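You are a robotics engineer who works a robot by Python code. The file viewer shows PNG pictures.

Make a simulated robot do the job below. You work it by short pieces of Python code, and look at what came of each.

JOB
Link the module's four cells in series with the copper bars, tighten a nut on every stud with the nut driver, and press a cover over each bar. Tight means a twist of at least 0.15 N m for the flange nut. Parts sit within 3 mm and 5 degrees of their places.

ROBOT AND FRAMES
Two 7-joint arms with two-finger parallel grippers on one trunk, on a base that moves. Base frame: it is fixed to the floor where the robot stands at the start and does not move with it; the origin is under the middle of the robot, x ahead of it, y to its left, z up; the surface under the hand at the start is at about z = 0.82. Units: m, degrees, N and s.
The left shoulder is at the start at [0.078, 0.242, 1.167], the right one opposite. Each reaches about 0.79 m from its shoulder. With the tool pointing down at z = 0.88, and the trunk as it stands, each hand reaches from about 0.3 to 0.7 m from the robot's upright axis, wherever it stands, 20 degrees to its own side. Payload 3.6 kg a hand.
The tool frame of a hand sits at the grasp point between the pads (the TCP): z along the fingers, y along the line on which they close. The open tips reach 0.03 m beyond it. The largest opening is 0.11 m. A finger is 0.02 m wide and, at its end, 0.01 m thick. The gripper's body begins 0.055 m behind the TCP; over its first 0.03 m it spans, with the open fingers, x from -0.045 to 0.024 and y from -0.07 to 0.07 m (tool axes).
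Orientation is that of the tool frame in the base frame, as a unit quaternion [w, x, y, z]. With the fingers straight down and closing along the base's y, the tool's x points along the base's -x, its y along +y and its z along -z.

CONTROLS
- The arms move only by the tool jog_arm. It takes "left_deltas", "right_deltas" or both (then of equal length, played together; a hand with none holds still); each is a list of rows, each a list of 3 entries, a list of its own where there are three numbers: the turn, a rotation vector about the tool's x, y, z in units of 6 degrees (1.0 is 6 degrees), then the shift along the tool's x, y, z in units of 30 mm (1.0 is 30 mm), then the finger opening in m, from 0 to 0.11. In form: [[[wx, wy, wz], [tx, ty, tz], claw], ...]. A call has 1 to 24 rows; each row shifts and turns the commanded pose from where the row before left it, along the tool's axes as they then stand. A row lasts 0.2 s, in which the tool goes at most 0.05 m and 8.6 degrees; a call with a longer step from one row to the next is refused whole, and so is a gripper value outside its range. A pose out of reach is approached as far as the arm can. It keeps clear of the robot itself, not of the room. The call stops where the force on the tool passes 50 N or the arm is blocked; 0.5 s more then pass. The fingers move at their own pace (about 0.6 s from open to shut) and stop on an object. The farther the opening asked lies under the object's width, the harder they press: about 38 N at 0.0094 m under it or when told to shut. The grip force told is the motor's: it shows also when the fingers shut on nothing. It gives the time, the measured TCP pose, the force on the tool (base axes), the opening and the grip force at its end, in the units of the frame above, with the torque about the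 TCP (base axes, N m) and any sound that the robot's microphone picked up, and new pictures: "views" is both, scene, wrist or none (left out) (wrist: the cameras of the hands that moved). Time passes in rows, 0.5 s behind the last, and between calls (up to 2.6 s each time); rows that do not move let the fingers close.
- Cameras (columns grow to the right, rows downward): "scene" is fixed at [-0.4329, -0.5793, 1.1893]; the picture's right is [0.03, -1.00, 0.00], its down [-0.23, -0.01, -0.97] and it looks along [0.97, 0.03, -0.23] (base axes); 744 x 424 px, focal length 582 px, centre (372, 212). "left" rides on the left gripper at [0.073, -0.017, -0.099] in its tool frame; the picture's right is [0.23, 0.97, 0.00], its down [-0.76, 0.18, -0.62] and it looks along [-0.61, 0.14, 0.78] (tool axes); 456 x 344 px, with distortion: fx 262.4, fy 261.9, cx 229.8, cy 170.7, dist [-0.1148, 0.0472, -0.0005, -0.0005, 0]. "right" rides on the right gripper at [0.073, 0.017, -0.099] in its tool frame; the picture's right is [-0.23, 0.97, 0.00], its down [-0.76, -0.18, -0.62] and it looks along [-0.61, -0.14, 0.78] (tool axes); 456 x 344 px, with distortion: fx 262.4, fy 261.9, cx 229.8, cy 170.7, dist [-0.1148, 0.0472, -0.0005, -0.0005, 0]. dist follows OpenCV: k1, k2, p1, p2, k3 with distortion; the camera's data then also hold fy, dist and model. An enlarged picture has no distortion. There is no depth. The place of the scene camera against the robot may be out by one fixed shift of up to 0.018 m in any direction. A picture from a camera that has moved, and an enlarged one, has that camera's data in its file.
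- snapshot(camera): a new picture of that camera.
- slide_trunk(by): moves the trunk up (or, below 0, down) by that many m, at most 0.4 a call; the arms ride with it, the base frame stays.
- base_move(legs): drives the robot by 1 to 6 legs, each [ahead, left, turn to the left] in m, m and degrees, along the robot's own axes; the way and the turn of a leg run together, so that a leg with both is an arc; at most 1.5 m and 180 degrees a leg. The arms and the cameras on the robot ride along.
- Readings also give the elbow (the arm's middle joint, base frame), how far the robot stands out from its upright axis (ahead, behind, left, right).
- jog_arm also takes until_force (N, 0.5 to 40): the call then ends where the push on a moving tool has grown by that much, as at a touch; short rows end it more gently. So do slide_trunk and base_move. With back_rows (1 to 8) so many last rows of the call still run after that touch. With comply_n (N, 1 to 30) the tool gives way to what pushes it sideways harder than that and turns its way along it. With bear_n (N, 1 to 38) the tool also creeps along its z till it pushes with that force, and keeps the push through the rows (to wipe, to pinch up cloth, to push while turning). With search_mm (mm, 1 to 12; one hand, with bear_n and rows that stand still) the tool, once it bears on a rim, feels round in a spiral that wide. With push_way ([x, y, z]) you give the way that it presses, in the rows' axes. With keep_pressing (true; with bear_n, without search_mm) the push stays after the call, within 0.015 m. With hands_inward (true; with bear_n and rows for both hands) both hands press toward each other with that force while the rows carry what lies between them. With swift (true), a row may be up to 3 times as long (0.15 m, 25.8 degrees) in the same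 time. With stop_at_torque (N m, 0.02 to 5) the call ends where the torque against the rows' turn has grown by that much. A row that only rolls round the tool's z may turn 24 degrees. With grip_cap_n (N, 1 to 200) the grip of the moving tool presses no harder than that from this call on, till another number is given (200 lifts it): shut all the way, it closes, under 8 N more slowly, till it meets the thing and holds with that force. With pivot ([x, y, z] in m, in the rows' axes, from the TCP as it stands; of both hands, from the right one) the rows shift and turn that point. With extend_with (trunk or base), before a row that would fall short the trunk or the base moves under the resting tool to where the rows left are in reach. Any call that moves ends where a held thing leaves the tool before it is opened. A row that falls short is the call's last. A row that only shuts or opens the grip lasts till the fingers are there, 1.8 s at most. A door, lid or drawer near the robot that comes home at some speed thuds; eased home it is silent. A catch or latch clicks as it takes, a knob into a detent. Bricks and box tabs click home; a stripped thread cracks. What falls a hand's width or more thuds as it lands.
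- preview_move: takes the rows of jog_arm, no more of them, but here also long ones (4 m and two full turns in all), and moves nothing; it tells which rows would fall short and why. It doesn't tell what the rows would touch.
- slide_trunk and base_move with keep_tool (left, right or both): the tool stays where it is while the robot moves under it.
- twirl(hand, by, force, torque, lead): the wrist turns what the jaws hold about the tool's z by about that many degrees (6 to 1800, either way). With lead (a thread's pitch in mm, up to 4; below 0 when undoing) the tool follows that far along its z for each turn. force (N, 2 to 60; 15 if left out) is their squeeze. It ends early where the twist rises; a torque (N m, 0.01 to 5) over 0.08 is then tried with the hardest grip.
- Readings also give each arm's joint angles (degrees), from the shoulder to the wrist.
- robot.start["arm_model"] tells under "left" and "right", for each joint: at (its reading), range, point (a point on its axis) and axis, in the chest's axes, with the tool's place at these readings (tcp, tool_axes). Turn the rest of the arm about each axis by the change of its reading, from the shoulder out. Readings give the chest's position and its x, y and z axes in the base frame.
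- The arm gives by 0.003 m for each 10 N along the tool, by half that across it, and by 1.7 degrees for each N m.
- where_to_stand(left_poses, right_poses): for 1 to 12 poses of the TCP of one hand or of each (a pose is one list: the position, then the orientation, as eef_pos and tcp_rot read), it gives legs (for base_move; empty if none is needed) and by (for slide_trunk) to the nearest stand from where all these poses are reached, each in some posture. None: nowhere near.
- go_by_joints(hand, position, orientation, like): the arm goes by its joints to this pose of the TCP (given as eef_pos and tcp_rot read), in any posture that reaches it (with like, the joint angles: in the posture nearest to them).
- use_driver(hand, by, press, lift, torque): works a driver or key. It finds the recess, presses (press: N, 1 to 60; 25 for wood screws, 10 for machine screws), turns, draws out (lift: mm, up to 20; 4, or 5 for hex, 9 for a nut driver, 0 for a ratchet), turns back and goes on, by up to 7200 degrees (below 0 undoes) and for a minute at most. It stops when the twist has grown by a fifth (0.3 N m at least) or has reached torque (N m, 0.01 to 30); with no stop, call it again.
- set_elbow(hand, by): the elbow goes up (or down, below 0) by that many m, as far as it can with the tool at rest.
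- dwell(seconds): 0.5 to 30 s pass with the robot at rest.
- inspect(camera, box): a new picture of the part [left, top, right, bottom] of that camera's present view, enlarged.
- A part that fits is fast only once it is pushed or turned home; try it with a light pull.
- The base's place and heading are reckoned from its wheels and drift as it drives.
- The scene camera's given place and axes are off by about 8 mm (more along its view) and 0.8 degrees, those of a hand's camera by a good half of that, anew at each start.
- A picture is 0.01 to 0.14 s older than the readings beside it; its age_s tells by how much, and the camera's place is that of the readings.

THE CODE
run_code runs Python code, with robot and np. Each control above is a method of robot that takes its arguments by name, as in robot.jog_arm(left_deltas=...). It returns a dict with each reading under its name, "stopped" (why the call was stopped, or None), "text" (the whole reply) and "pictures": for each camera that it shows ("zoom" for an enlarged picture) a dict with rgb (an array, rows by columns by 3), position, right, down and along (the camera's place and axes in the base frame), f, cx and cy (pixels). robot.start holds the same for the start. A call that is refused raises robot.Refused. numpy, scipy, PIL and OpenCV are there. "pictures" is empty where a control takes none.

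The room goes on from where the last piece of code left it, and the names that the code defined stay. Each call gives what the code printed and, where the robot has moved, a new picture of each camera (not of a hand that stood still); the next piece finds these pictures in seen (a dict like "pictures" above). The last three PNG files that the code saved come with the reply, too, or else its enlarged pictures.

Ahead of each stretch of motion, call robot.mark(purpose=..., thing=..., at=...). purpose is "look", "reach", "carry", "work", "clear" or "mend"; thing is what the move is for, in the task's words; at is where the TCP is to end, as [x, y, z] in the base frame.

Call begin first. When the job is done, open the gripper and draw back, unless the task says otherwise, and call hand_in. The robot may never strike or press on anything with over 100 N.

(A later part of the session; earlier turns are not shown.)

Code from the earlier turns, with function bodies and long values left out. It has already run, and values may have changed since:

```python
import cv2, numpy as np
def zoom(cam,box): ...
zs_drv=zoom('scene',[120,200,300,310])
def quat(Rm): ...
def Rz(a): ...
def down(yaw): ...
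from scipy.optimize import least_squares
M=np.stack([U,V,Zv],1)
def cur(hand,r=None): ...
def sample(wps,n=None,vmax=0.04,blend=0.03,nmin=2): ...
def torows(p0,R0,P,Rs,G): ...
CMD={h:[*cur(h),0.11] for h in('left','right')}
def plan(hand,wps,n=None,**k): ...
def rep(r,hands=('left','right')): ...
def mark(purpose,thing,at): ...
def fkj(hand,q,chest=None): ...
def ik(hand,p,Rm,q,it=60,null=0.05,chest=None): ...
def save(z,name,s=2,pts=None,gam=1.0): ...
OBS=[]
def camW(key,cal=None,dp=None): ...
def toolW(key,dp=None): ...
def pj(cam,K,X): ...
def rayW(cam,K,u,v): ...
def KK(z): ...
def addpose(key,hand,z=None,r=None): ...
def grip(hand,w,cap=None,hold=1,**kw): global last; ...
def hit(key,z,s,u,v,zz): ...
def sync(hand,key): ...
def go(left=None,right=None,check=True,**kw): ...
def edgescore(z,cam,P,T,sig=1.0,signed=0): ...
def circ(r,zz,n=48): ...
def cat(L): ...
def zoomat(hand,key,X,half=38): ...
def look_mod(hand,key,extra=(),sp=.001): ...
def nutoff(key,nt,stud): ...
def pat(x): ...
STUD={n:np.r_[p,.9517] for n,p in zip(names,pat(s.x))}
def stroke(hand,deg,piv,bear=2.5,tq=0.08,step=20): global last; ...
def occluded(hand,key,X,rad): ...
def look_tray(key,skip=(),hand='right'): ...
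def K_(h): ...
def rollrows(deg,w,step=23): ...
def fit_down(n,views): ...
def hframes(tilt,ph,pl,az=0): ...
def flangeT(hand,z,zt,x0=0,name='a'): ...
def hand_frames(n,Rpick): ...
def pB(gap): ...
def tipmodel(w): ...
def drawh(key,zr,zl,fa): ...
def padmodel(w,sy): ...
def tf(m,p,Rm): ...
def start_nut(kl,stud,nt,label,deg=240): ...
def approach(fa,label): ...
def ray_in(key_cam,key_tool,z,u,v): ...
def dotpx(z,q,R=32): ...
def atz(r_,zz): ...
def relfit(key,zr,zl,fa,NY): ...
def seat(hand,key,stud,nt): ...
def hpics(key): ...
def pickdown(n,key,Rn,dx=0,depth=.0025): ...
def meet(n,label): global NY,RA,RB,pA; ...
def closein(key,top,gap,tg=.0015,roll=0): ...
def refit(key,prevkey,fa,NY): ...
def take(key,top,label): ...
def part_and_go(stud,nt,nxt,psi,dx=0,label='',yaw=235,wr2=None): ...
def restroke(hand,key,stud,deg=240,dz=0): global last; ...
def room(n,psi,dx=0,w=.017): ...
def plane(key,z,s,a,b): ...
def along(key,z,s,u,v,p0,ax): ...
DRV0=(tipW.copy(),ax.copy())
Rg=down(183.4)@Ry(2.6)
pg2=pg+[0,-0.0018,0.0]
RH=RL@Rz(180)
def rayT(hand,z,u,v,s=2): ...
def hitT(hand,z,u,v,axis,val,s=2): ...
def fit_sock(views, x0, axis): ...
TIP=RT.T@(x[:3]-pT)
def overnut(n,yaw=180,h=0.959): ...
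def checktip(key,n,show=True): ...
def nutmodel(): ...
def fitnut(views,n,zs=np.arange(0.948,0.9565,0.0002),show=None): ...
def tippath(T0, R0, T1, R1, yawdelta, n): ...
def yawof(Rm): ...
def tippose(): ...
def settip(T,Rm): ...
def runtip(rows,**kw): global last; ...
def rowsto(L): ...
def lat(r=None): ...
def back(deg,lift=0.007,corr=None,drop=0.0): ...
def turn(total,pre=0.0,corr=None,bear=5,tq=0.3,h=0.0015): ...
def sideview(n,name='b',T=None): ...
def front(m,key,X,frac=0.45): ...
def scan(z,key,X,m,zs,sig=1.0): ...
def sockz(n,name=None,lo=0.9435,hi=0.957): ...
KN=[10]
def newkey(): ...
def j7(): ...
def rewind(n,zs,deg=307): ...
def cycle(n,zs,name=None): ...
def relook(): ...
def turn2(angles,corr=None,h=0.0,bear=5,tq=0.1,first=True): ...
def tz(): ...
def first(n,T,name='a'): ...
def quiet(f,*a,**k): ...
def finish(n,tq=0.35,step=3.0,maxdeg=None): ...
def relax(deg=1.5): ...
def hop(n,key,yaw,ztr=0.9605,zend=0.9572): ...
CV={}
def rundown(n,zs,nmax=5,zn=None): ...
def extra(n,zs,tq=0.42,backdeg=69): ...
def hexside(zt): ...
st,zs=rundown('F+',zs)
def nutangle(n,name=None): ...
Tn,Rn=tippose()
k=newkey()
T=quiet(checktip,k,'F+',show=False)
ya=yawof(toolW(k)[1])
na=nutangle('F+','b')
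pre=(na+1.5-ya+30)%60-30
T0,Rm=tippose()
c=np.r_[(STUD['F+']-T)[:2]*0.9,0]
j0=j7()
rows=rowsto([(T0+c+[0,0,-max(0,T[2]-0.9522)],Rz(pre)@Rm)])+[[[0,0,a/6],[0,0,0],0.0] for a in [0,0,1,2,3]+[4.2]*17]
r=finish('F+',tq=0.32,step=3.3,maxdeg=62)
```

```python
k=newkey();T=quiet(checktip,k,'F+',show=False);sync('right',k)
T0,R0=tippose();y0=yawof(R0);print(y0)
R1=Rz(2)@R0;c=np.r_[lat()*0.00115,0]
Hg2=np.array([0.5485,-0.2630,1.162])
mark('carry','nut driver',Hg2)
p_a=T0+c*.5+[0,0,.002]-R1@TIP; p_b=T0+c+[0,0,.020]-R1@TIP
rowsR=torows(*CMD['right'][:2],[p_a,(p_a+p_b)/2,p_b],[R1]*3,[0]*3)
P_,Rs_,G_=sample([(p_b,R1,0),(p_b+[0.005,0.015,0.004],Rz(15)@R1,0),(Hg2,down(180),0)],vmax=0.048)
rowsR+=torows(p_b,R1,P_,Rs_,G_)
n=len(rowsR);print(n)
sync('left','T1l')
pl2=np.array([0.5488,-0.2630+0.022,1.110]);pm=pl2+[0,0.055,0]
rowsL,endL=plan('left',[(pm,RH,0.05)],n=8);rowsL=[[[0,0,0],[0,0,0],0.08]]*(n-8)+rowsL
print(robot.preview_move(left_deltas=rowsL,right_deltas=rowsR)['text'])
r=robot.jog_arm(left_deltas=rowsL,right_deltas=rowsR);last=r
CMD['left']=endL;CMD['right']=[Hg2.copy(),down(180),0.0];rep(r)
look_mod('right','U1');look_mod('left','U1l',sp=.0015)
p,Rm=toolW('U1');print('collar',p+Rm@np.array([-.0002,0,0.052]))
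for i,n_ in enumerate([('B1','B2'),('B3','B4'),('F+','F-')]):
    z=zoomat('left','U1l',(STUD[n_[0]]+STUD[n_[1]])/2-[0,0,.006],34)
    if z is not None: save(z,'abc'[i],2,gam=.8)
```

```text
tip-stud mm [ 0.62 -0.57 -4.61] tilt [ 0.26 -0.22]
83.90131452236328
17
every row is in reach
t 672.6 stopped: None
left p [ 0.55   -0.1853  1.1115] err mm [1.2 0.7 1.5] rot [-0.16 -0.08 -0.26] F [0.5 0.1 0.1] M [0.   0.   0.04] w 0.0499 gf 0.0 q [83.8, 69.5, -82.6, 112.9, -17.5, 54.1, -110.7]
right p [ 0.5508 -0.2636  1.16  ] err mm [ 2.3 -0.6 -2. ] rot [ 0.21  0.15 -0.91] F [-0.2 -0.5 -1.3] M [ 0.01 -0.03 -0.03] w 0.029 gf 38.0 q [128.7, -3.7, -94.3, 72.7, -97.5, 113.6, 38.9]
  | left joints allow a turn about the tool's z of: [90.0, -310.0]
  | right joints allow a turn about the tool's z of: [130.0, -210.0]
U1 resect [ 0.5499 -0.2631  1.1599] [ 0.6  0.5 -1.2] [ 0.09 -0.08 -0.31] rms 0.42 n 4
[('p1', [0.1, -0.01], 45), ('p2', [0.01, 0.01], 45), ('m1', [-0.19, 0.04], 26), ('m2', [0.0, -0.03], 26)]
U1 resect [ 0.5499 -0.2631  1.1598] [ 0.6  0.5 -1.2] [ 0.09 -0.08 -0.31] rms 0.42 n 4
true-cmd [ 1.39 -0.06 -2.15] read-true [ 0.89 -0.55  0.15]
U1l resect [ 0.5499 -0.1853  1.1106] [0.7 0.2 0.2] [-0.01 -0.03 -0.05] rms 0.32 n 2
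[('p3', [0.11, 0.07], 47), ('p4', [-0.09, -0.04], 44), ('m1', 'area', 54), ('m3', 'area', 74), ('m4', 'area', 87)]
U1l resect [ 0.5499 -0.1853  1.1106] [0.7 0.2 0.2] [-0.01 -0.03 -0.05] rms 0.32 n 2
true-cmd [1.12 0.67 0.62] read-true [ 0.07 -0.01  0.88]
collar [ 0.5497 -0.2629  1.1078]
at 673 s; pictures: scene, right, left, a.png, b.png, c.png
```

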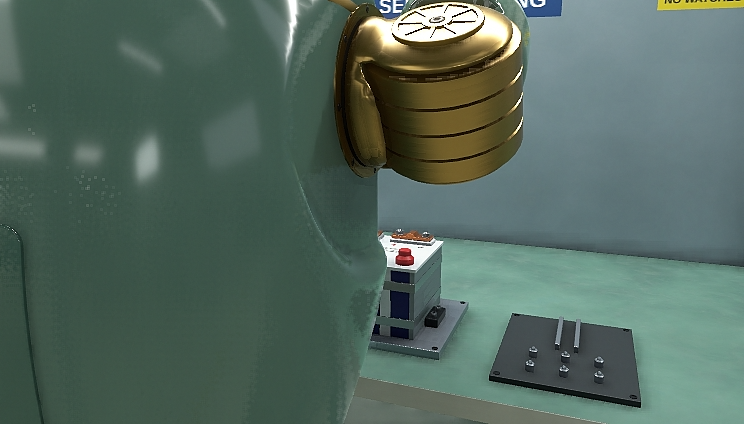

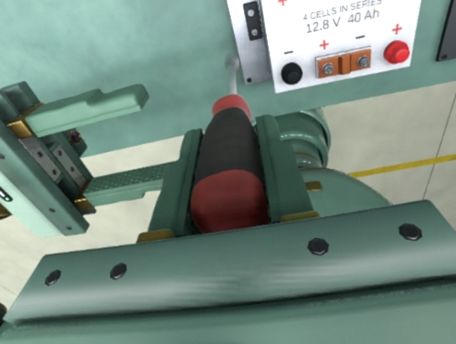

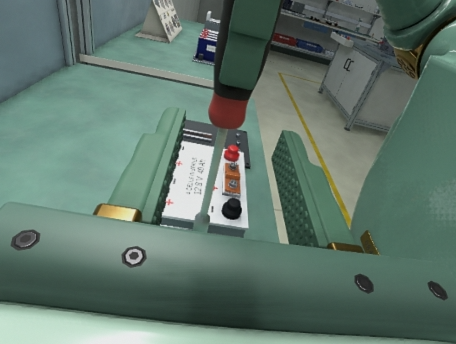

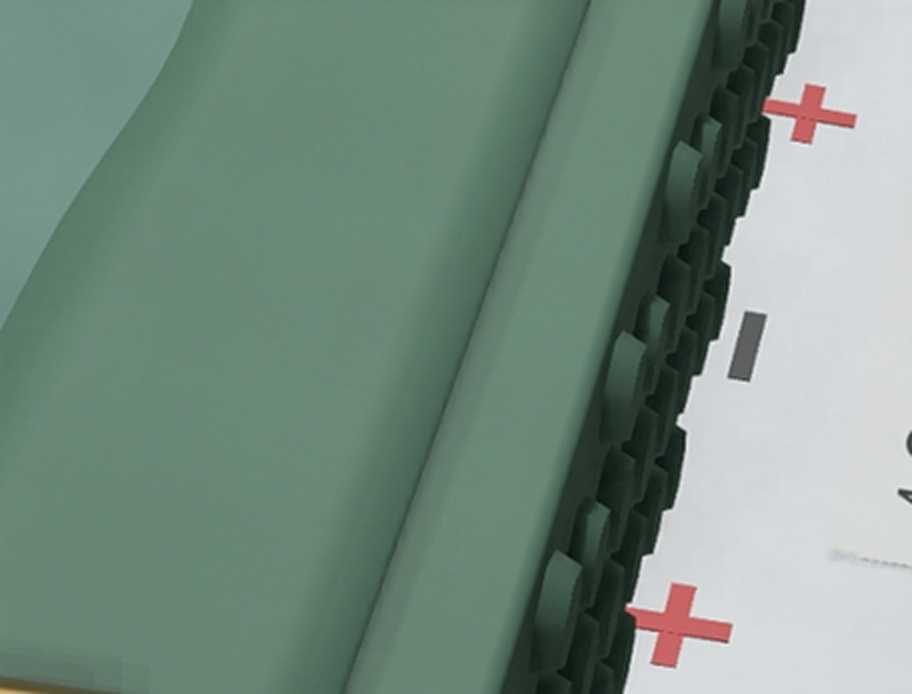

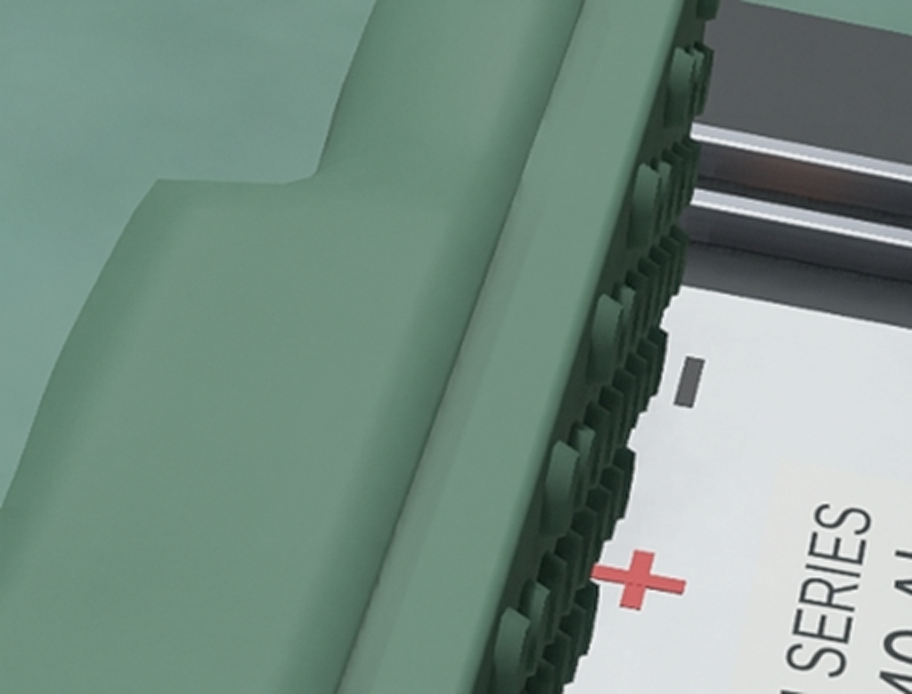

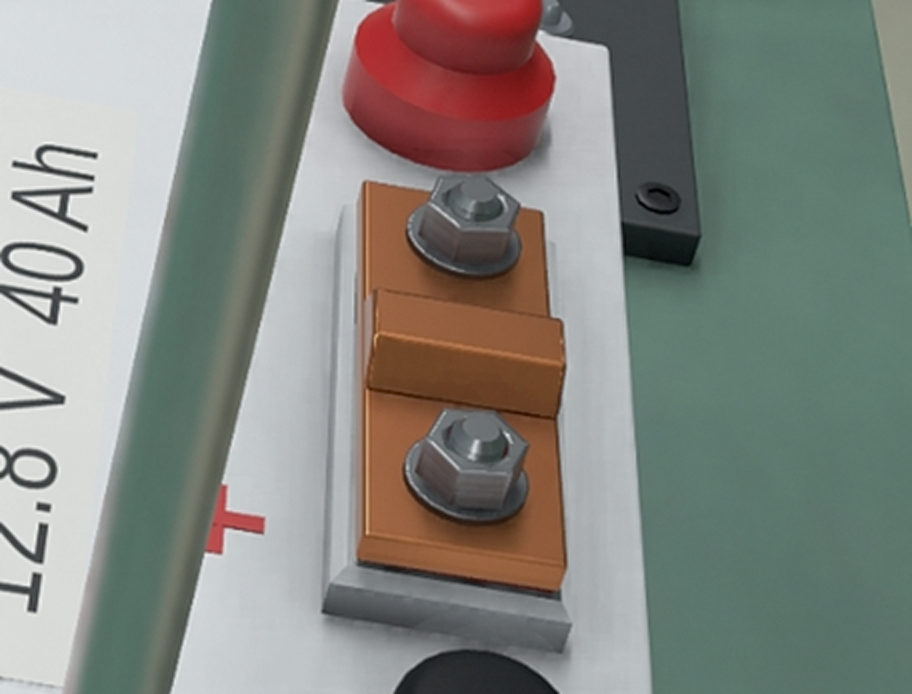

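```python
sync('left','U1l')
pl3=np.array([0.5497,-0.2629+0.022,1.1078])
mark('reach','nut driver',pl3)
r=go(left=[(pl3,RH,0.045)],vmax=0.025)
r=grip('left',0.0,cap=200);rep(r,['right'])
z=zoom('left',[60,0,396,253]);save(z,'a',2,gam=.7)
```

```text
t 674.1 stopped: None
left p [ 0.5498 -0.2426  1.1079] err mm [ 0.1 -1.7  0.1] rot [0.14 0.2  0.08] F [ 0.3  0.2 -0.1] M [-0.02 -0.03 -0.02] w 0.0453 gf 0.1 q [83.7, 62.5, -82.5, 116.0, -16.8, 41.9, -104.8]
  | left joints allow a turn about the tool's z of: [100.0, -320.0]
t 675.3 stopped: None
left p [ 0.5495 -0.2415  1.1084] err mm [-0.2 -0.6  0.6] rot [0.21 0.15 0.26] F [ 2.   0.3 -0.8] M [0.01 0.04 0.  ] w 0.0263 gf 38.0 q [85.8, 62.6, -84.8, 116.1, -15.0, 41.5, -106.1]
  | left joints allow a turn about the tool's z of: [100.0, -320.0]
t 675.3 stopped: None
right p [ 0.5504 -0.2636  1.1599] err mm [ 1.9 -0.6 -2.1] rot [ 0.19  0.26 -0.8 ] F [-2.1  1.1 -1.3] M [0.06 0.07 0.02] w 0.029 gf 38.1 q [128.9, -3.7, -94.2, 72.7, -97.3, 113.8, 38.8]
  | left joints allow a turn about the tool's z of: [100.0, -320.0]
at 675 s; pictures: scene, left, a.png
```

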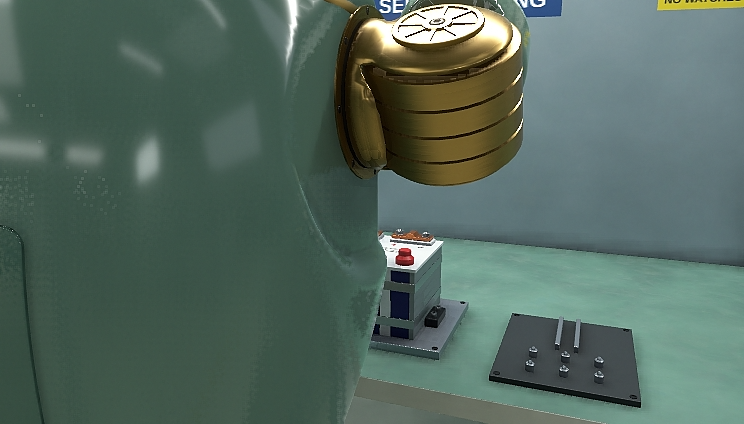

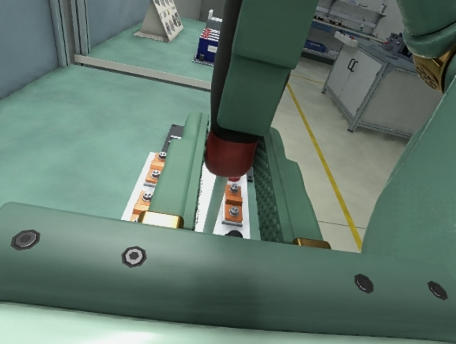

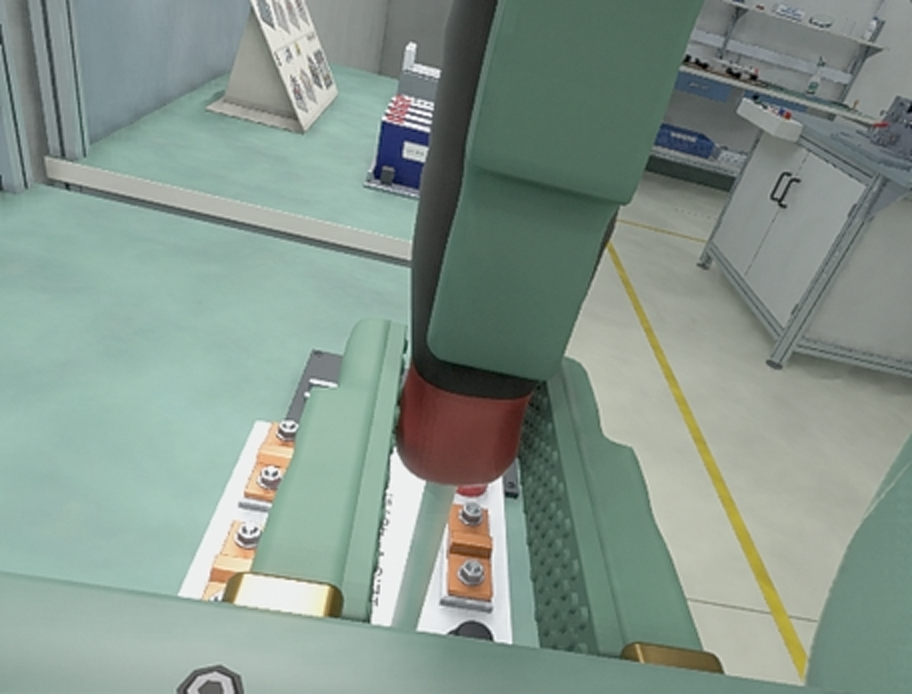

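```python
kB,zB=CV['B3'];kF,zF=CV['F']
def r2(k,z,u,v,s=2): return rayW(camW(k),KK(z),(u+.5)/s,(v+.5)/s)
def boxfit(obs,x0):
    # obs: (key,z,s,u,v,(sx,sy,top))
    def f(x):
        out=[]
        for k,z,s,u,v,(a,b,t) in obs:
            X=np.array([x[0],x[1],x[6]])+Rz(x[2])@np.array([a*x[3]/2,b*x[4]/2,t*x[5]])
            q=pj(camW(k),KK(z),X)[0];out+=list((q-[(u+.5)/s,(v+.5)/s])/z['f']*1000)
        return np.r_[out,(x[6]-0.820)*1000]
    s=least_squares(f,x0,x_scale=[1e-3,1e-3,1,1e-3,1e-3,1e-3,1e-3]);return s.x,np.abs(s.fun).max()
for nm,k,z,pts in [('c3 B',kB,zB,[(425,172),(563,226),(507,393),(373,345)]),('c3 F',kF,zF,[(356,200),(501,234),(508,414),(372,381)]),('c2 B',kB,zB,[(133,429),(410,546),(376,599),(103,485)]),('c2 F',kF,zF,[(193,498),(479,580),(466,639),(187,558)])]:
    print(nm,[hit(k,z,2,u,v,0.842).round(4)[:2].tolist() for u,v in pts])
for nm,k,z,pts in [('c3 B',kB,zB,[(479,111),(611,166)]),('c2 B',kB,zB,[(191,366),(458,484)])]:
    print(nm,[hit(k,z,2,u,v,0.82).round(4)[:2].tolist() for u,v in pts])
for nm,pts in [('c1',[(123,214),(183,213),(227,179)]),('c2',[(399,125),(428,133),(525,112)]),('c3',[(511,157),(600,176),(637,165)])]:
    print(nm,[hit('scene',zs_drv,1,u,v,0.82).round(4)[:2].tolist() for u,v in pts])
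save(zs_drv,'a',1)
```

```text
c3 B [[0.8887, -0.0413], [0.8579, -0.0338], [0.8752, 0.0361], [0.9071, 0.0286]]
c3 F [[0.8904, -0.0389], [0.8587, -0.0319], [0.8768, 0.0391], [0.9085, 0.0306]]
c2 B [[0.972, 0.0864], [0.9058, 0.1139], [0.9174, 0.1434], [0.9838, 0.1148]]
c2 F [[0.9737, 0.0894], [0.9063, 0.1162], [0.9186, 0.1465], [0.9855, 0.1182]]
c3 B [[0.8878, -0.0433], [0.8572, -0.0352]]
c2 B [[0.9707, 0.0839], [0.9045, 0.1119]]
c1 [[0.7036, 0.1703], [0.7166, 0.1413], [0.7792, 0.1627]]
c2 [[0.916, 0.1424], [0.906, 0.1143], [0.9719, 0.0866]]
c3 [[0.8768, 0.0368], [0.86, -0.033], [0.888, -0.0414]]
at 675 s; pictures: a.png
```

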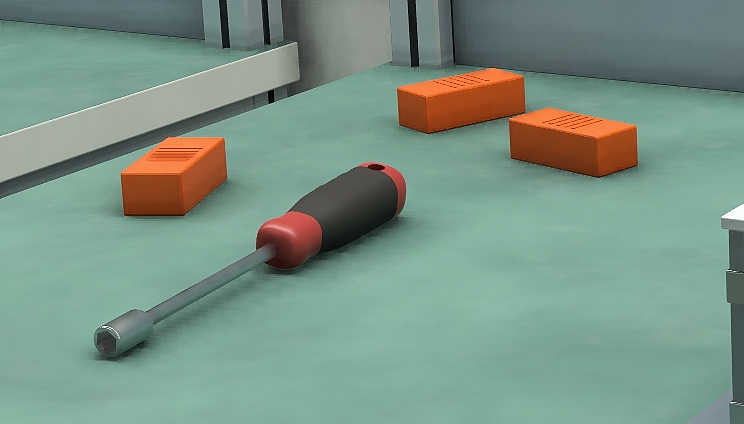

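```python
COV={'c1':(np.array([0.7435,0.167]),199.0),'c2':(np.array([0.944,0.114]),157.0),'c3':(np.array([0.882,-0.003]),76.0)}
BAR={'A':np.array([0.6142,-0.3501]),'B':np.array([0.6137,-0.4345]),'F':np.array([0.5079,-0.3917])}
def pose7(p,Rm): return [float(x) for x in np.r_[M@np.array(p),quat(M@Rm)]]
LP=[pose7([*c,z],down(y)) for c,y in COV.values() for z in(0.856,0.92)]+[pose7([*b,z],down(89.3)) for b in BAR.values() for z in (0.968,1.01)]
r=robot.where_to_stand(left_poses=LP);print(r['text'])
print([hit('scene',zs_drv,1,u,v,0.82).round(3)[:2].tolist() for u,v in[(392,65),(420,68),(452,66),(744,95),(0,205)]])
ch=(M.T@np.array(last['chest position']),M.T@np.array(last['chest axes']).T);print(ch)
bx=M.T@np.array([*last['robot x, y, heading'][:2],0]);print(bx)
p,Rm,J,P_=fkj('left',last['left_joint angles']);print(P_.round(3))
```

```text
legs: [[0.15, 0.225, 0.0], [0.0, 0.0, -60.0]]
by: 0.1
[[1.052, 0.243], [1.051, 0.22], [1.064, 0.203], [1.062, -0.024], [0.693, 0.245]]
(array([ 0.1658, -0.3391,  1.1723]), array([[ 0.9866,  0.011 ,  0.1625],
       [-0.0109,  1.    , -0.0016],
       [-0.1625, -0.0002,  0.9867]]))
[ 0.1063 -0.3367  0.    ]
[[ 0.187 -0.165  1.169]
 [ 0.188 -0.097  1.169]
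 [ 0.23  -0.015  1.159]
 [ 0.356  0.164  1.132]
 [ 0.433  0.107  1.122]
 [ 0.548 -0.051  1.111]
 [ 0.548 -0.106  1.111]]
at 675 s; pictures: scene
```

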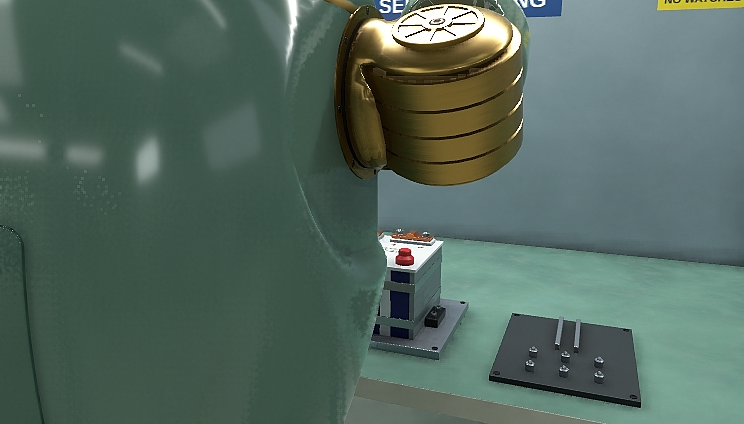

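```python
z=zoom('right',[190,60,420,234]);save(z,'a',2);Uz=z
for nm,(u,v) in {}.items(): pass
cam=camW('U1');print(cam[0])
# overlay: table edge and circles about the robot's axis
P1=np.array([[0.397,v,0.82] for v in np.arange(-0.7,-0.1,0.02)])
rings=np.vstack([circ(r_,zz,40)[0]+[bx[0],bx[1],0] for r_,zz in[(0.15,0.8),(0.3,0.2)]])
save(z,'a',2,pj(cam,KK(z),np.vstack([P1,rings])))
```

```text
[ 0.6264 -0.2811  1.2588]
at 675 s; pictures: a.png
```

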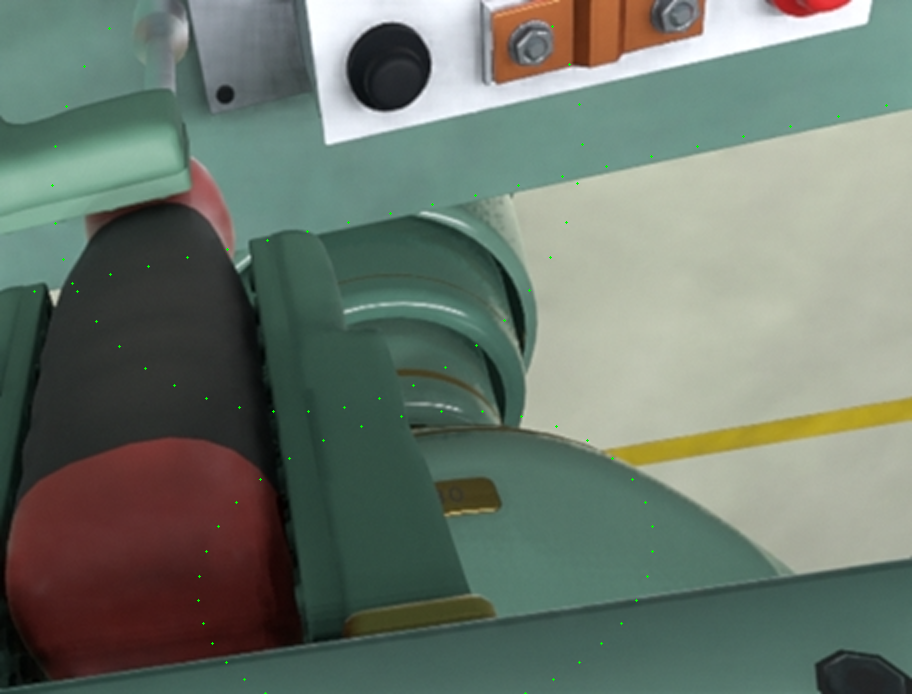

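```python
hd0=last['robot x, y, heading'][2]+18.9
def chest_at(u,v,hd,dz=0):
    Rr=Rz(hd-hd0);return np.array([u,v,0])+Rr@(ch[0]-bx)+[0,0,dz],Rr@ch[1]
o,d=rayW(cam,KK(Uz),215,215);print([(o+d*(uu-o[0])/d[0]).round(3) for uu in (0.24,0.27,0.30)])
q0=np.array([121,43,-126,69,-95,92,-6.])
for u,v,hd in[(0.16,-0.14,-35),(0.18,-0.14,-35),(0.18,-0.10,-35),(0.18,-0.12,-45),(0.20,-0.12,-35),(0.17,-0.10,-50),(0.20,-0.16,-25)]:
    C=chest_at(u,v,hd);out=[]
    for nm,p,y in[('c2',[*COV['c2'][0],0.856],157),('c3',[*COV['c3'][0],0.856],76),('c1',[*COV['c1'][0],0.856],199),('B',[*BAR['B'],1.0],89.3),('F',[*BAR['F'],1.0],89.3)]:
        q=q0.copy();q[6]=y-160
        q,e,P_=ik('left',np.array(p),down(y),q,chest=C,it=100);out.append((nm,round(e,3),q.round(0).astype(int).tolist()))
    print(u,v,hd,'shoulder',P_[1].round(3));[print('    ',o_) for o_ in out]
```

```text
[array([ 0.24 , -0.353,  0.798]), array([ 0.27 , -0.348,  0.834]), array([ 0.3  , -0.342,  0.87 ])]
0.16 -0.14 -35 shoulder [0.363 0.011 1.169]
     ('c2', np.float64(0.0), [83, 50, -93, 12, -104, 92, -54])
     ('c3', np.float64(0.0), [86, 64, -95, 67, -114, 86, -92])
     ('c1', np.float64(0.0), [46, 103, -71, 100, -102, 65, 35])
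     ('B', np.float64(0.0), [111, 9, -104, 75, -106, 98, -22])
     ('F', np.float64(0.0), [114, 12, -103, 101, -105, 94, 3])
0.18 -0.14 -35 shoulder [0.383 0.011 1.169]
     ('c2', np.float64(0.0), [83, 64, -92, 40, -107, 88, -38])
     ('c3', np.float64(0.0), [85, 68, -94, 74, -116, 86, -88])
     ('c1', np.float64(0.0), [44, 105, -72, 105, -102, 61, 38])
     ('B', np.float64(0.0), [111, 9, -104, 78, -105, 97, -18])
     ('F', np.float64(0.0), [114, 10, -102, 102, -105, 93, 6])
0.18 -0.1 -35 shoulder [0.383 0.051 1.169]
     ('c2', np.float64(0.0), [85, 62, -93, 44, -109, 88, -32])
     ('c3', np.float64(0.0), [87, 63, -96, 73, -116, 86, -84])
     ('c1', np.float64(0.0), [45, 102, -69, 108, -109, 66, 45])
     ('B', np.float64(0.0), [110, 1, -103, 65, -105, 99, -24])
     ('F', np.float64(0.0), [113, 4, -102, 92, -104, 94, 1])
0.18 -0.12 -45 shoulder [ 0.406 -0.007  1.169]
     ('c2', np.float64(0.0), [70, 81, -81, 52, -105, 85, -33])
     ('c3', np.float64(0.0), [71, 83, -81, 82, -115, 84, -84])
     ('c1', np.float64(0.0), [41, 117, -84, 108, -88, 45, 39])
     ('B', np.float64(0.0), [112, 21, -104, 87, -108, 98, -12])
     ('F', np.float64(0.0), [114, 20, -103, 108, -107, 94, 12])
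0.2 -0.12 -35 shoulder [0.403 0.031 1.169]
     ('c2', np.float64(0.0), [83, 68, -91, 54, -110, 87, -28])
     ('c3', np.float64(0.0), [85, 69, -94, 80, -118, 86, -81])
     ('c1', np.float64(0.0), [42, 107, -71, 111, -105, 60, 45])
     ('B', np.float64(0.0), [111, 4, -103, 75, -105, 98, -17])
     ('F', np.float64(0.0), [114, 5, -102, 99, -104, 93, 7])
0.17 -0.1 -50 shoulder [ 0.405 -0.007  1.169]
     ('c2', np.float64(0.0), [62, 85, -77, 51, -101, 82, -33])
     ('c3', np.float64(0.0), [64, 87, -76, 82, -112, 81, -83])
     ('c1', np.float64(0.0), [41, 119, -89, 108, -83, 40, 39])
     ('B', np.float64(0.0), [112, 27, -104, 87, -109, 99, -13])
     ('F', np.float64(0.0), [114, 25, -103, 108, -108, 95, 11])
0.2 -0.16 -25 shoulder [0.374 0.024 1.169]
     ('c2', np.float64(0.0), [87, 50, -96, 34, -108, 89, -40])
     ('c3', np.float64(0.0), [90, 55, -99, 70, -115, 86, -88])
     ('c1', np.float64(0.0), [54, 93, -70, 104, -116, 77, 35])
     ('B', np.float64(0.0), [111, -3, -102, 73, -104, 98, -22])
     ('F', np.float64(0.0), [115, -1, -101, 98, -103, 92, 3])
at 675 s; pictures: none, as the robot has not moved
```

```python
park=np.array([0.50,-0.64,1.22])
mark('clear','nut driver',park)
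r=go(right=[(CMD['right'][0],None,0.048)],check=False)
r=go(right=[(CMD['right'][0]+[0,0,0.085],down(180),0.055)],vmax=0.04)
mark('carry','nut driver',pg2+[0,0,0.012])
Lw=[(CMD['left'][0]+[0.015,0.07,-0.005],RH),(pg2+[0,0,0.10],Rg),(pg2+[0,0,0.014],Rg)]
Rw=[(park,down(165),0.06)]
r=go(left=Lw,right=Rw)
z=zoom('left',[100,20,356,214]);save(z,'a',2)
```

```text
t 676.1 stopped: None
right p [ 0.5501 -0.2623  1.1581] err mm [ 1.6  0.7 -3.9] rot [ 0.19  0.26 -0.8 ] F [0.1 0.4 0.8] M [-0.01 -0.03  0.  ] w 0.0477 gf 0.2 q [128.8, -3.8, -94.3, 72.3, -97.3, 113.9, 38.5]
  | right joints allow a turn about the tool's z of: [130.0, -210.0]
t 677.4 stopped: None
right p [ 0.5494 -0.2648  1.2446] err mm [ 0.9 -1.8 -2.4] rot [ 0.17  0.38 -0.8 ] F [0.3 0.9 0.2] M [-0.03 -0.01  0.  ] w 0.055 gf 0.1 q [139.1, -7.6, -96.1, 58.2, -94.4, 126.1, 23.4]
  | right joints allow a turn about the tool's z of: [150.0, -190.0]
t 682.4 stopped: None
left p [0.6643 0.0276 0.8682] err mm [-1.9 -1.8  0.2] rot [ 0.24 -0.01 -0.01] F [ 1.1 -0.1  0. ] M [ 0.01 -0.04 -0.03] w 0.0263 gf 37.7 q [105.9, 49.9, -121.9, 80.1, -102.7, 73.3, 11.3]
right p [ 0.498  -0.6397  1.2145] err mm [-2.   0.3 -5.5] rot [ 0.23  0.12 -0.54] F [ 0.5  1.2 -0.2] M [ 0.01 -0.05 -0.02] w 0.059 gf 0.1 q [150.9, 58.4, -108.7, 108.6, -106.4, 134.5, 15.7]
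  | left joints allow a turn about the tool's z of: [180.0, -160.0]
  | right joints allow a turn about the tool's z of: [170.0, -190.0]
at 682 s; pictures: scene, right, left, a.png
```

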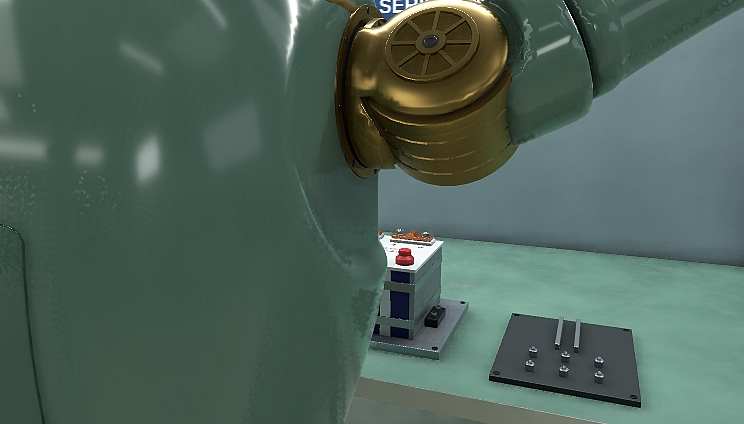

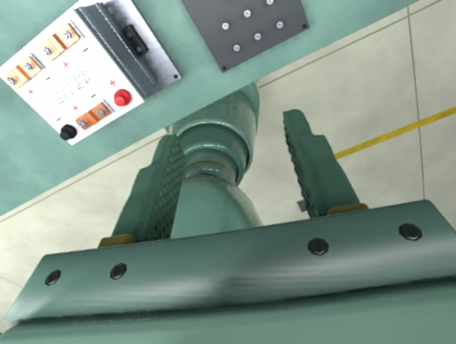

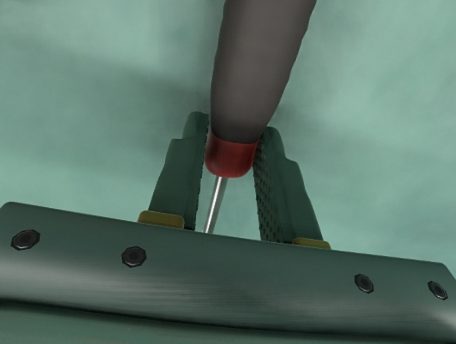

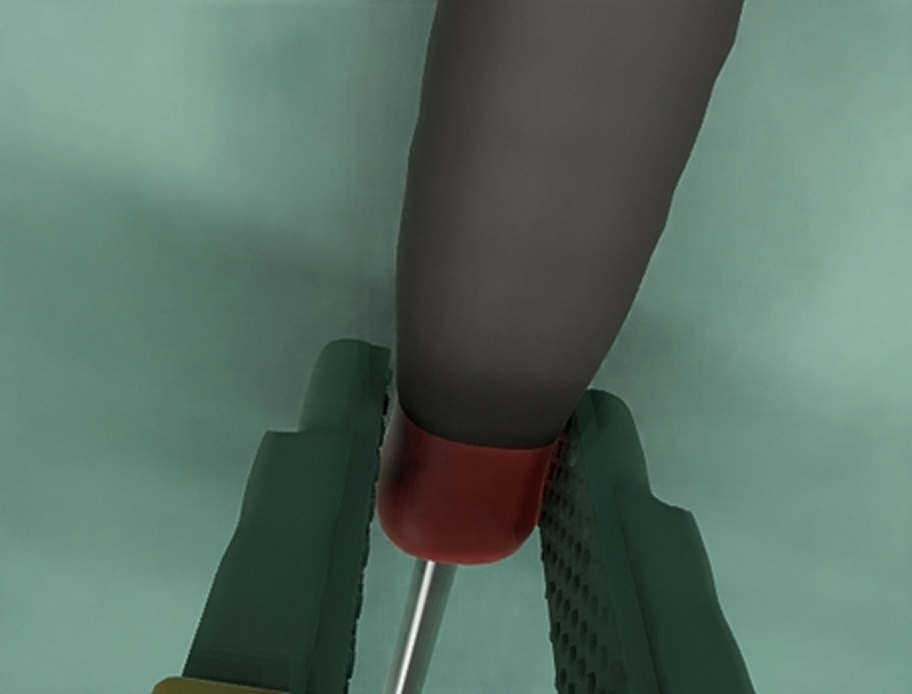

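```python
look_mod('right','Pk',sp=.002)
z=zoom('right',[120,60,320,240]);cam=camW('Pk')
rings=np.vstack([circ(r_,zz,40)[0]+[bx[0],bx[1],0] for r_,zz in[(0.15,0.8),(0.3,0.1)]])
save(z,'b',2,pj(cam,KK(z),rings));Pkz=z
r=go(left=[(pg2+[0.001,0.0015,-0.002],Rg)],vmax=0.005,until_force=3)
print(cur('left')[0])
```

```text
Pk resect [ 0.4976 -0.6403  1.2171] [-1.1  0.1 -0.2] [ 0.07  0.09 -0.28] rms 0.36 n 8
[('p1', [0.01, -0.07], 44), ('p2', [-0.05, -0.11], 43), ('p3', [0.1, -0.06], 45), ('p4', [0.04, -0.09], 44), ('m1', [-0.14, -0.13], 25), ('m2', [-0.02, 0.11], 25), ('m3', [-0.07, 0.18], 25), ('m4', [0.08, 0.12], 26)]
Pk resect [ 0.4976 -0.6403  1.2171] [-1.1  0.1 -0.2] [ 0.07  0.09 -0.28] rms 0.36 n 8
true-cmd [-2.38 -0.33 -2.92] read-true [ 0.43  0.67 -2.58]
t 684.2 stopped: stopped in row 6 (left hand): the force on the tool changed by as much as was asked; the commanded pose now lies on the row's line, as far along as the tool got
left p [0.6667 0.0303 0.8556] err mm [-0.4 -0.6  3.6] rot [0.22 0.1  0.1 ] F [-2.2  0.2  1.4] M [0.01 0.11 0.01] w 0.0263 gf 37.8 q [103.7, 49.2, -121.5, 78.4, -102.4, 71.9, 11.1]
  | left joints allow a turn about the tool's z of: [180.0, -160.0]
  | stopped in row 6 (left hand): the force on the tool changed by as much as was asked; the commanded pose now lies on the row's line, as far along as the tool got
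[0.6667 0.0303 0.8556]
at 684 s; pictures: scene, left, b.png
```

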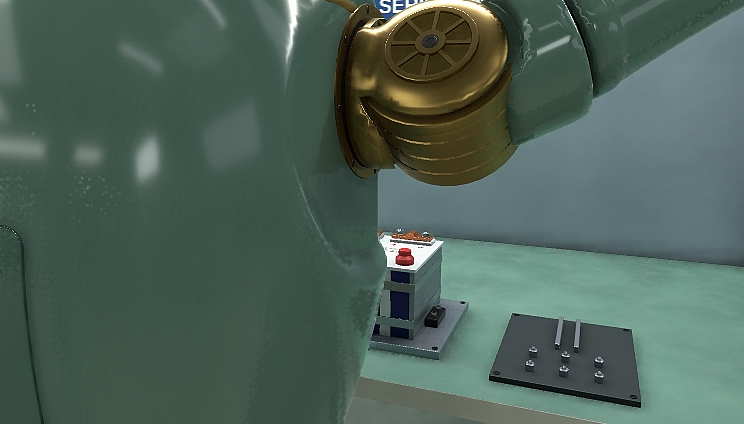

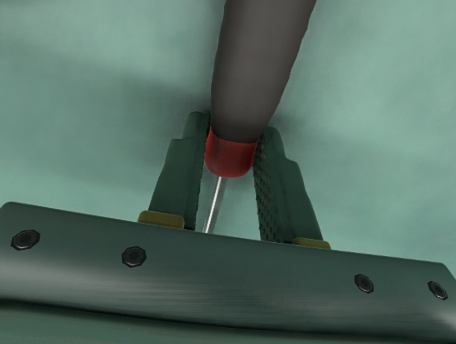

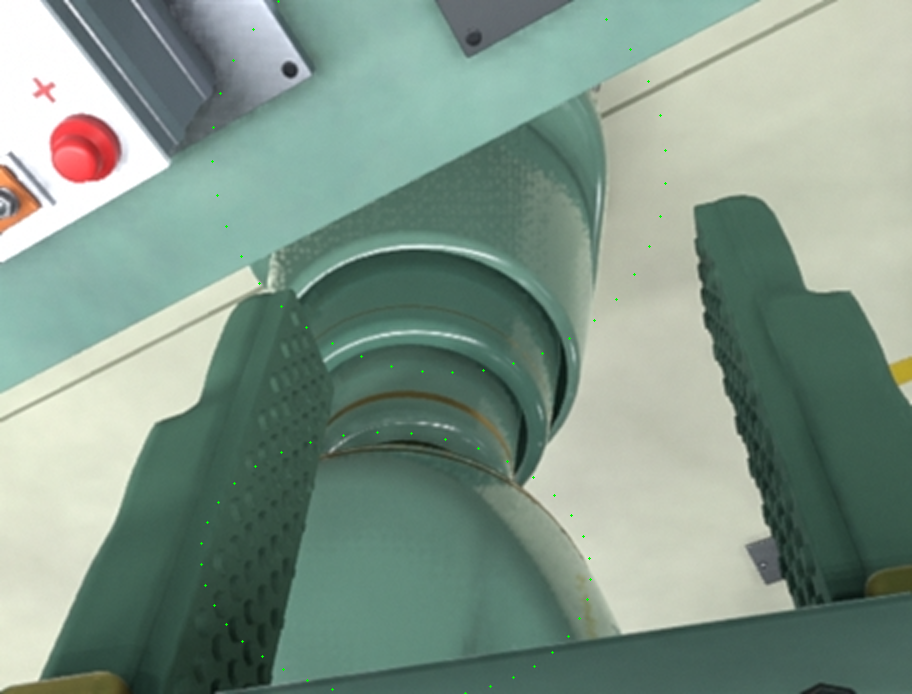

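```python
pu=np.array([0.655,0.06,1.0])
mark('clear','nut driver',pu)
r=go(left=[(CMD['left'][0],None,0.048)],check=False,nmin=2)
r=go(left=[(CMD['left'][0]+[0,0,0.05],None,0.055),(pu,down(175),0.06)])
z=zoom('left',[0,0,456,344]);addpose('Dv','left',z);Dv=z
save(z,'a',2,pj(camW('Dv'),KK(z),[DRV0[0]+DRV0[1]*s for s in (0,0.018,0.12,0.147,0.2)]))
save(robot.start['pictures']['scene'],'b',2)
```

```text
t 684.9 stopped: None
left p [0.6666 0.03   0.8553] err mm [-0.1 -0.3 -0.3] rot [0. 0. 0.] F [0.2 0.6 0.3] M [ 0.   -0.01  0.04] w 0.0474 gf 0.0 q [103.8, 49.2, -121.6, 78.5, -102.5, 71.9, 11.3]
  | left joints allow a turn about the tool's z of: [180.0, -160.0]
t 686.5 stopped: None
left p [0.6527 0.0607 1.0004] err mm [-2.3  0.7  0.4] rot [ 0.03 -0.23  0.13] F [ 0.5 -0.6 -0.5] M [ 0.    0.   -0.01] w 0.0595 gf 0.1 q [123.9, 55.2, -123.7, 82.2, -102.9, 94.5, -11.2]
  | left joints allow a turn about the tool's z of: [160.0, -180.0]
at 686 s; pictures: scene, left, a.png, b.png
```

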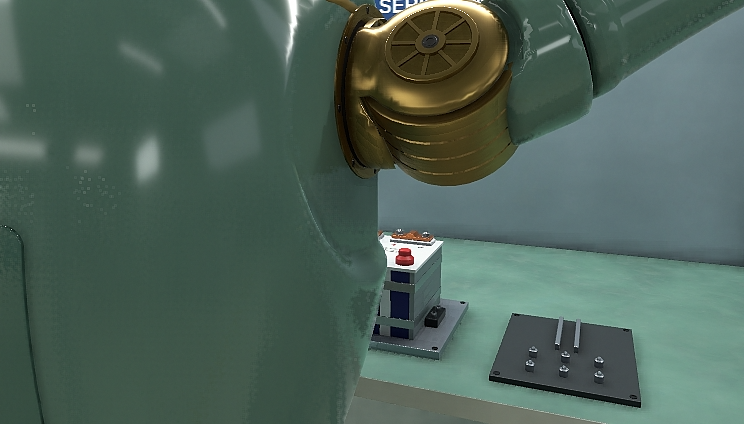

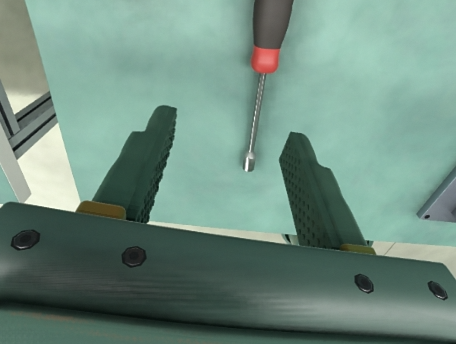

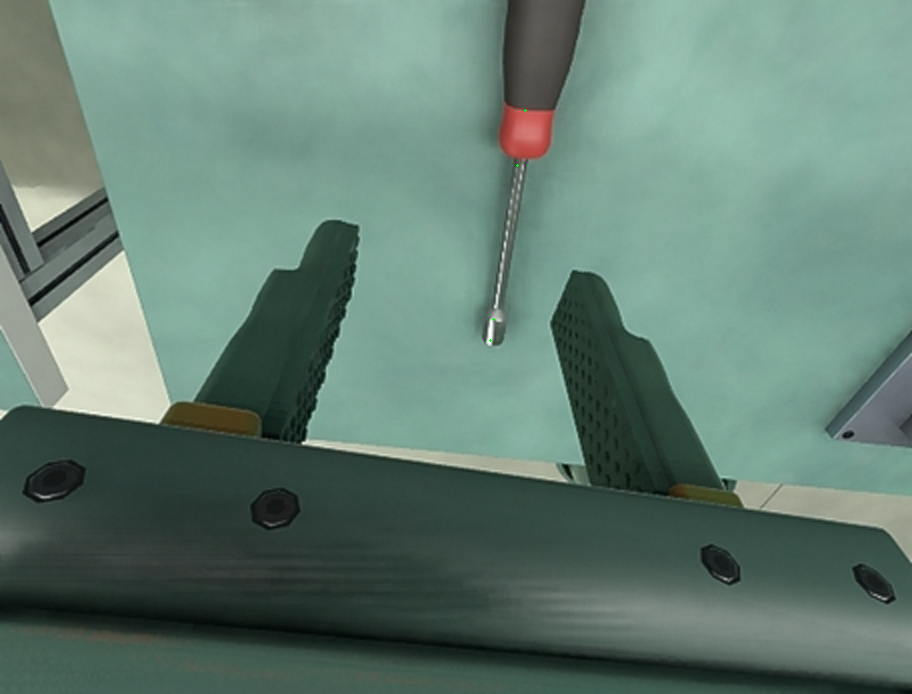

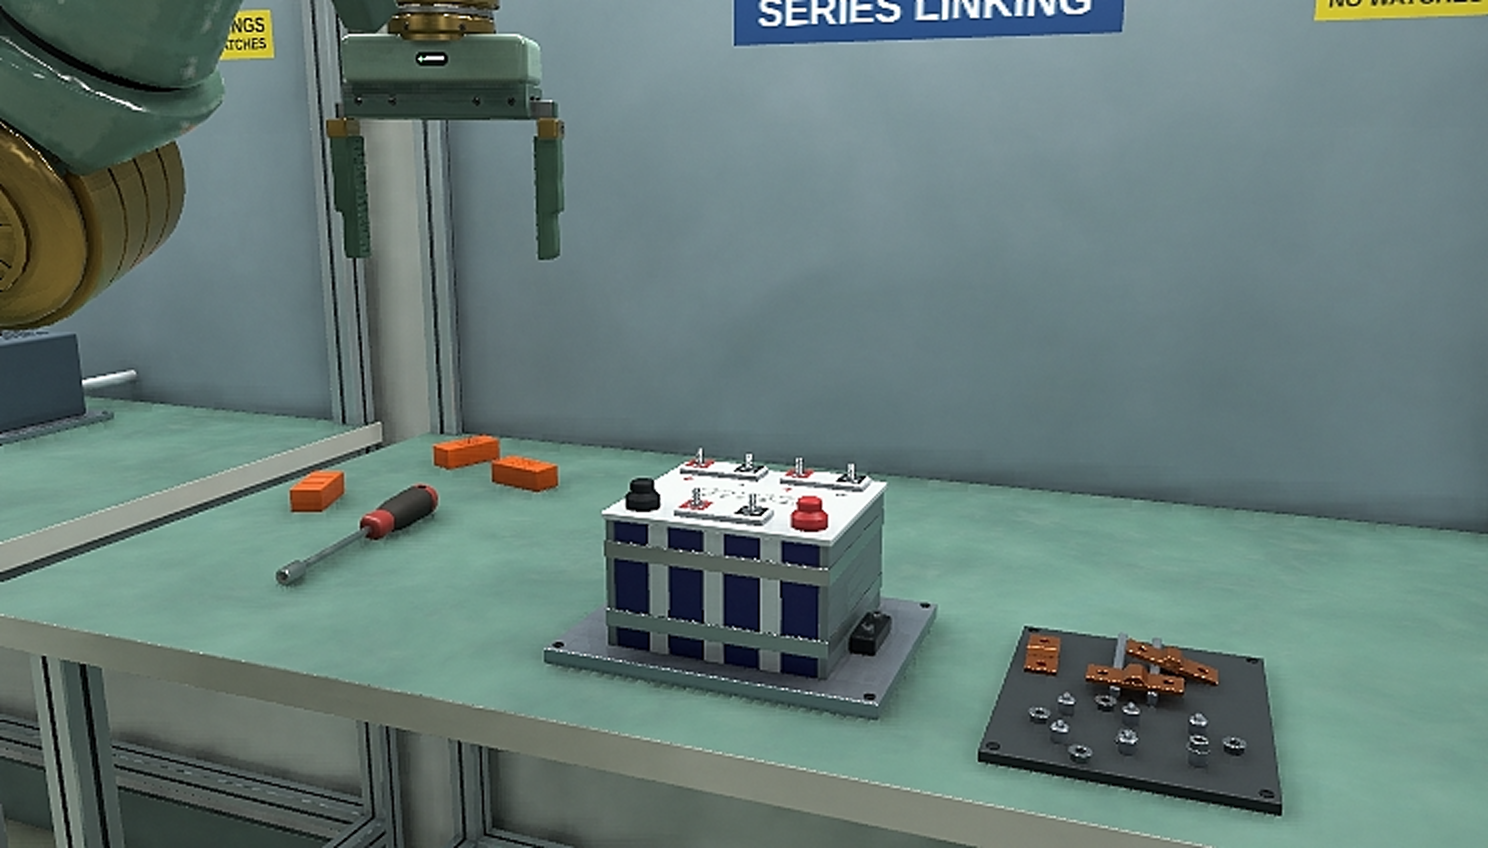

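```python
def basew():
    x,y,h=last['robot x, y, heading'];return (M.T@np.array([x,y,0]))[:2],h+18.9
def drive(leg):
    global last
    b0,h0=basew()
    r=robot.base_move(legs=[[float(x) for x in leg]]);last=r
    b1,h1=basew();print('base',b1,h1,r['stopped'])
    for h in('left','right'): CMD[h]=[*cur(h),CMD[h][2]]
    rep(r);return r
print(basew(),M.T@np.array(last['right_elbow']))
mark('reach','cover',[0.80,-0.18,1.0])
r=drive([-0.066,0.203,-40])
z=zoom('right',[0,0,456,344]);addpose('Bm','right',z);Bm=z;save(z,'a',2,gam=.7)
```

```text
(array([ 0.1063, -0.3367]), -0.40000000000000213) [ 0.3028 -0.8345  1.3103]
base [ 0.1215 -0.1327] -40.9 None
t 688.8 stopped: None
left p [ 0.7913 -0.1797  0.9994] err mm [0. 0. 0.] rot [0. 0. 0.] F [ 0.2  0.7 -0.1] M [ 0.02 -0.   -0.01] w 0.0595 gf 0.0 q [123.8, 55.1, -123.8, 82.1, -102.9, 94.5, -11.1]
right p [ 0.218  -0.613   1.2149] err mm [0. 0. 0.] rot [0. 0. 0.] F [ 0.1 -0.6 -0.5] M [-0.01 -0.01  0.  ] w 0.059 gf 0.1 q [151.0, 58.4, -108.8, 108.5, -106.4, 134.6, 15.5]
at 689 s; pictures: scene, right, left, a.png
```

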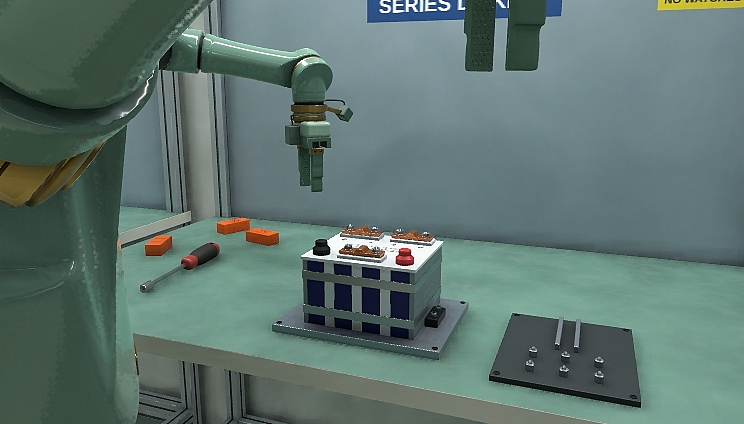

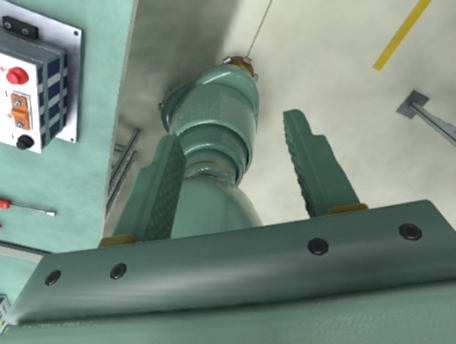

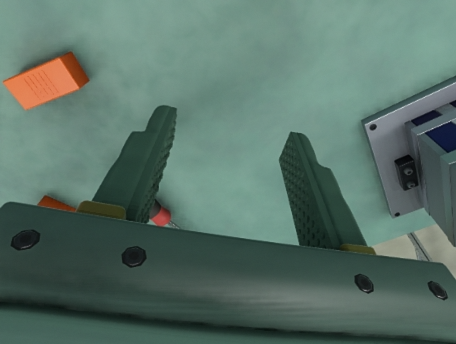

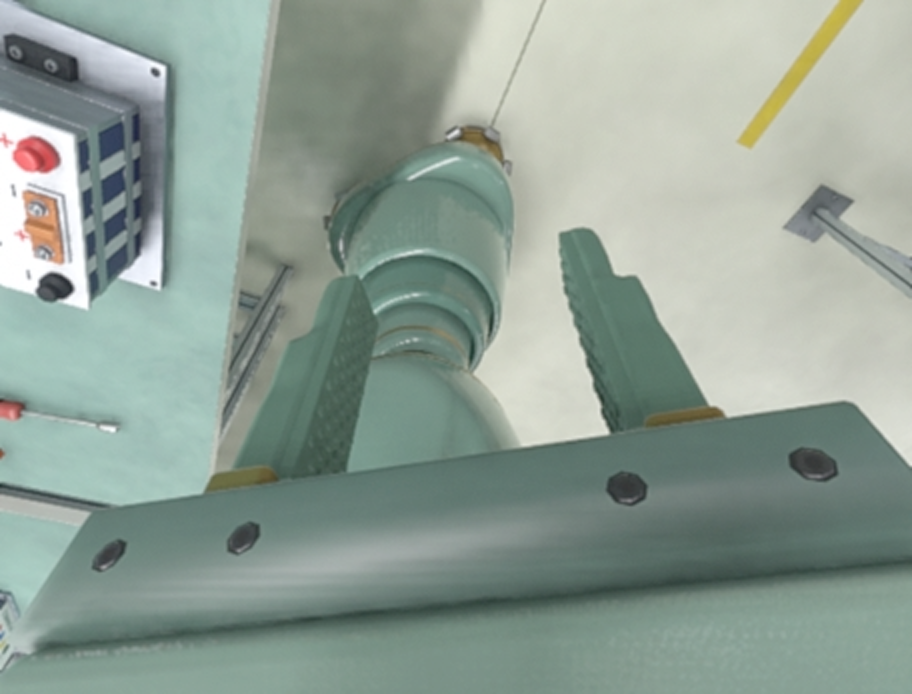

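```python
print('post foot',hit('Bm',Bm,2,818,212,0.0),'leg foot',hit('Bm',Bm,2,285,268,0.0))
print('right elbow',M.T@np.array(last['right_elbow']))
look_mod('right','Bm2',sp=.01)
z=zoom('left',[0,30,120,120]);addpose('Bl','left',z);save(z,'a',2);Blz=z
```

```text
post foot [-0.9033 -0.5081  0.    ] leg foot [0.4785 0.2194 0.    ]
right elbow [-0.0561 -0.632   1.309 ]
Bm2 resect [ 0.2191 -0.6108  1.2183] [1.3 2.5 3.3] [ 0.01 -0.01  0.  ] rms 0.01 n 1
[('m1', [-0.02, -0.31], 27)]
Bm2 resect [ 0.219  -0.6106  1.2185] [1.2 2.7 3.5] [ 0.01 -0.01  0.  ] rms 0.01 n 1
true-cmd [0.97 2.39 3.57] read-true [-0.97 -2.39 -3.57]
at 689 s; pictures: a.png
```

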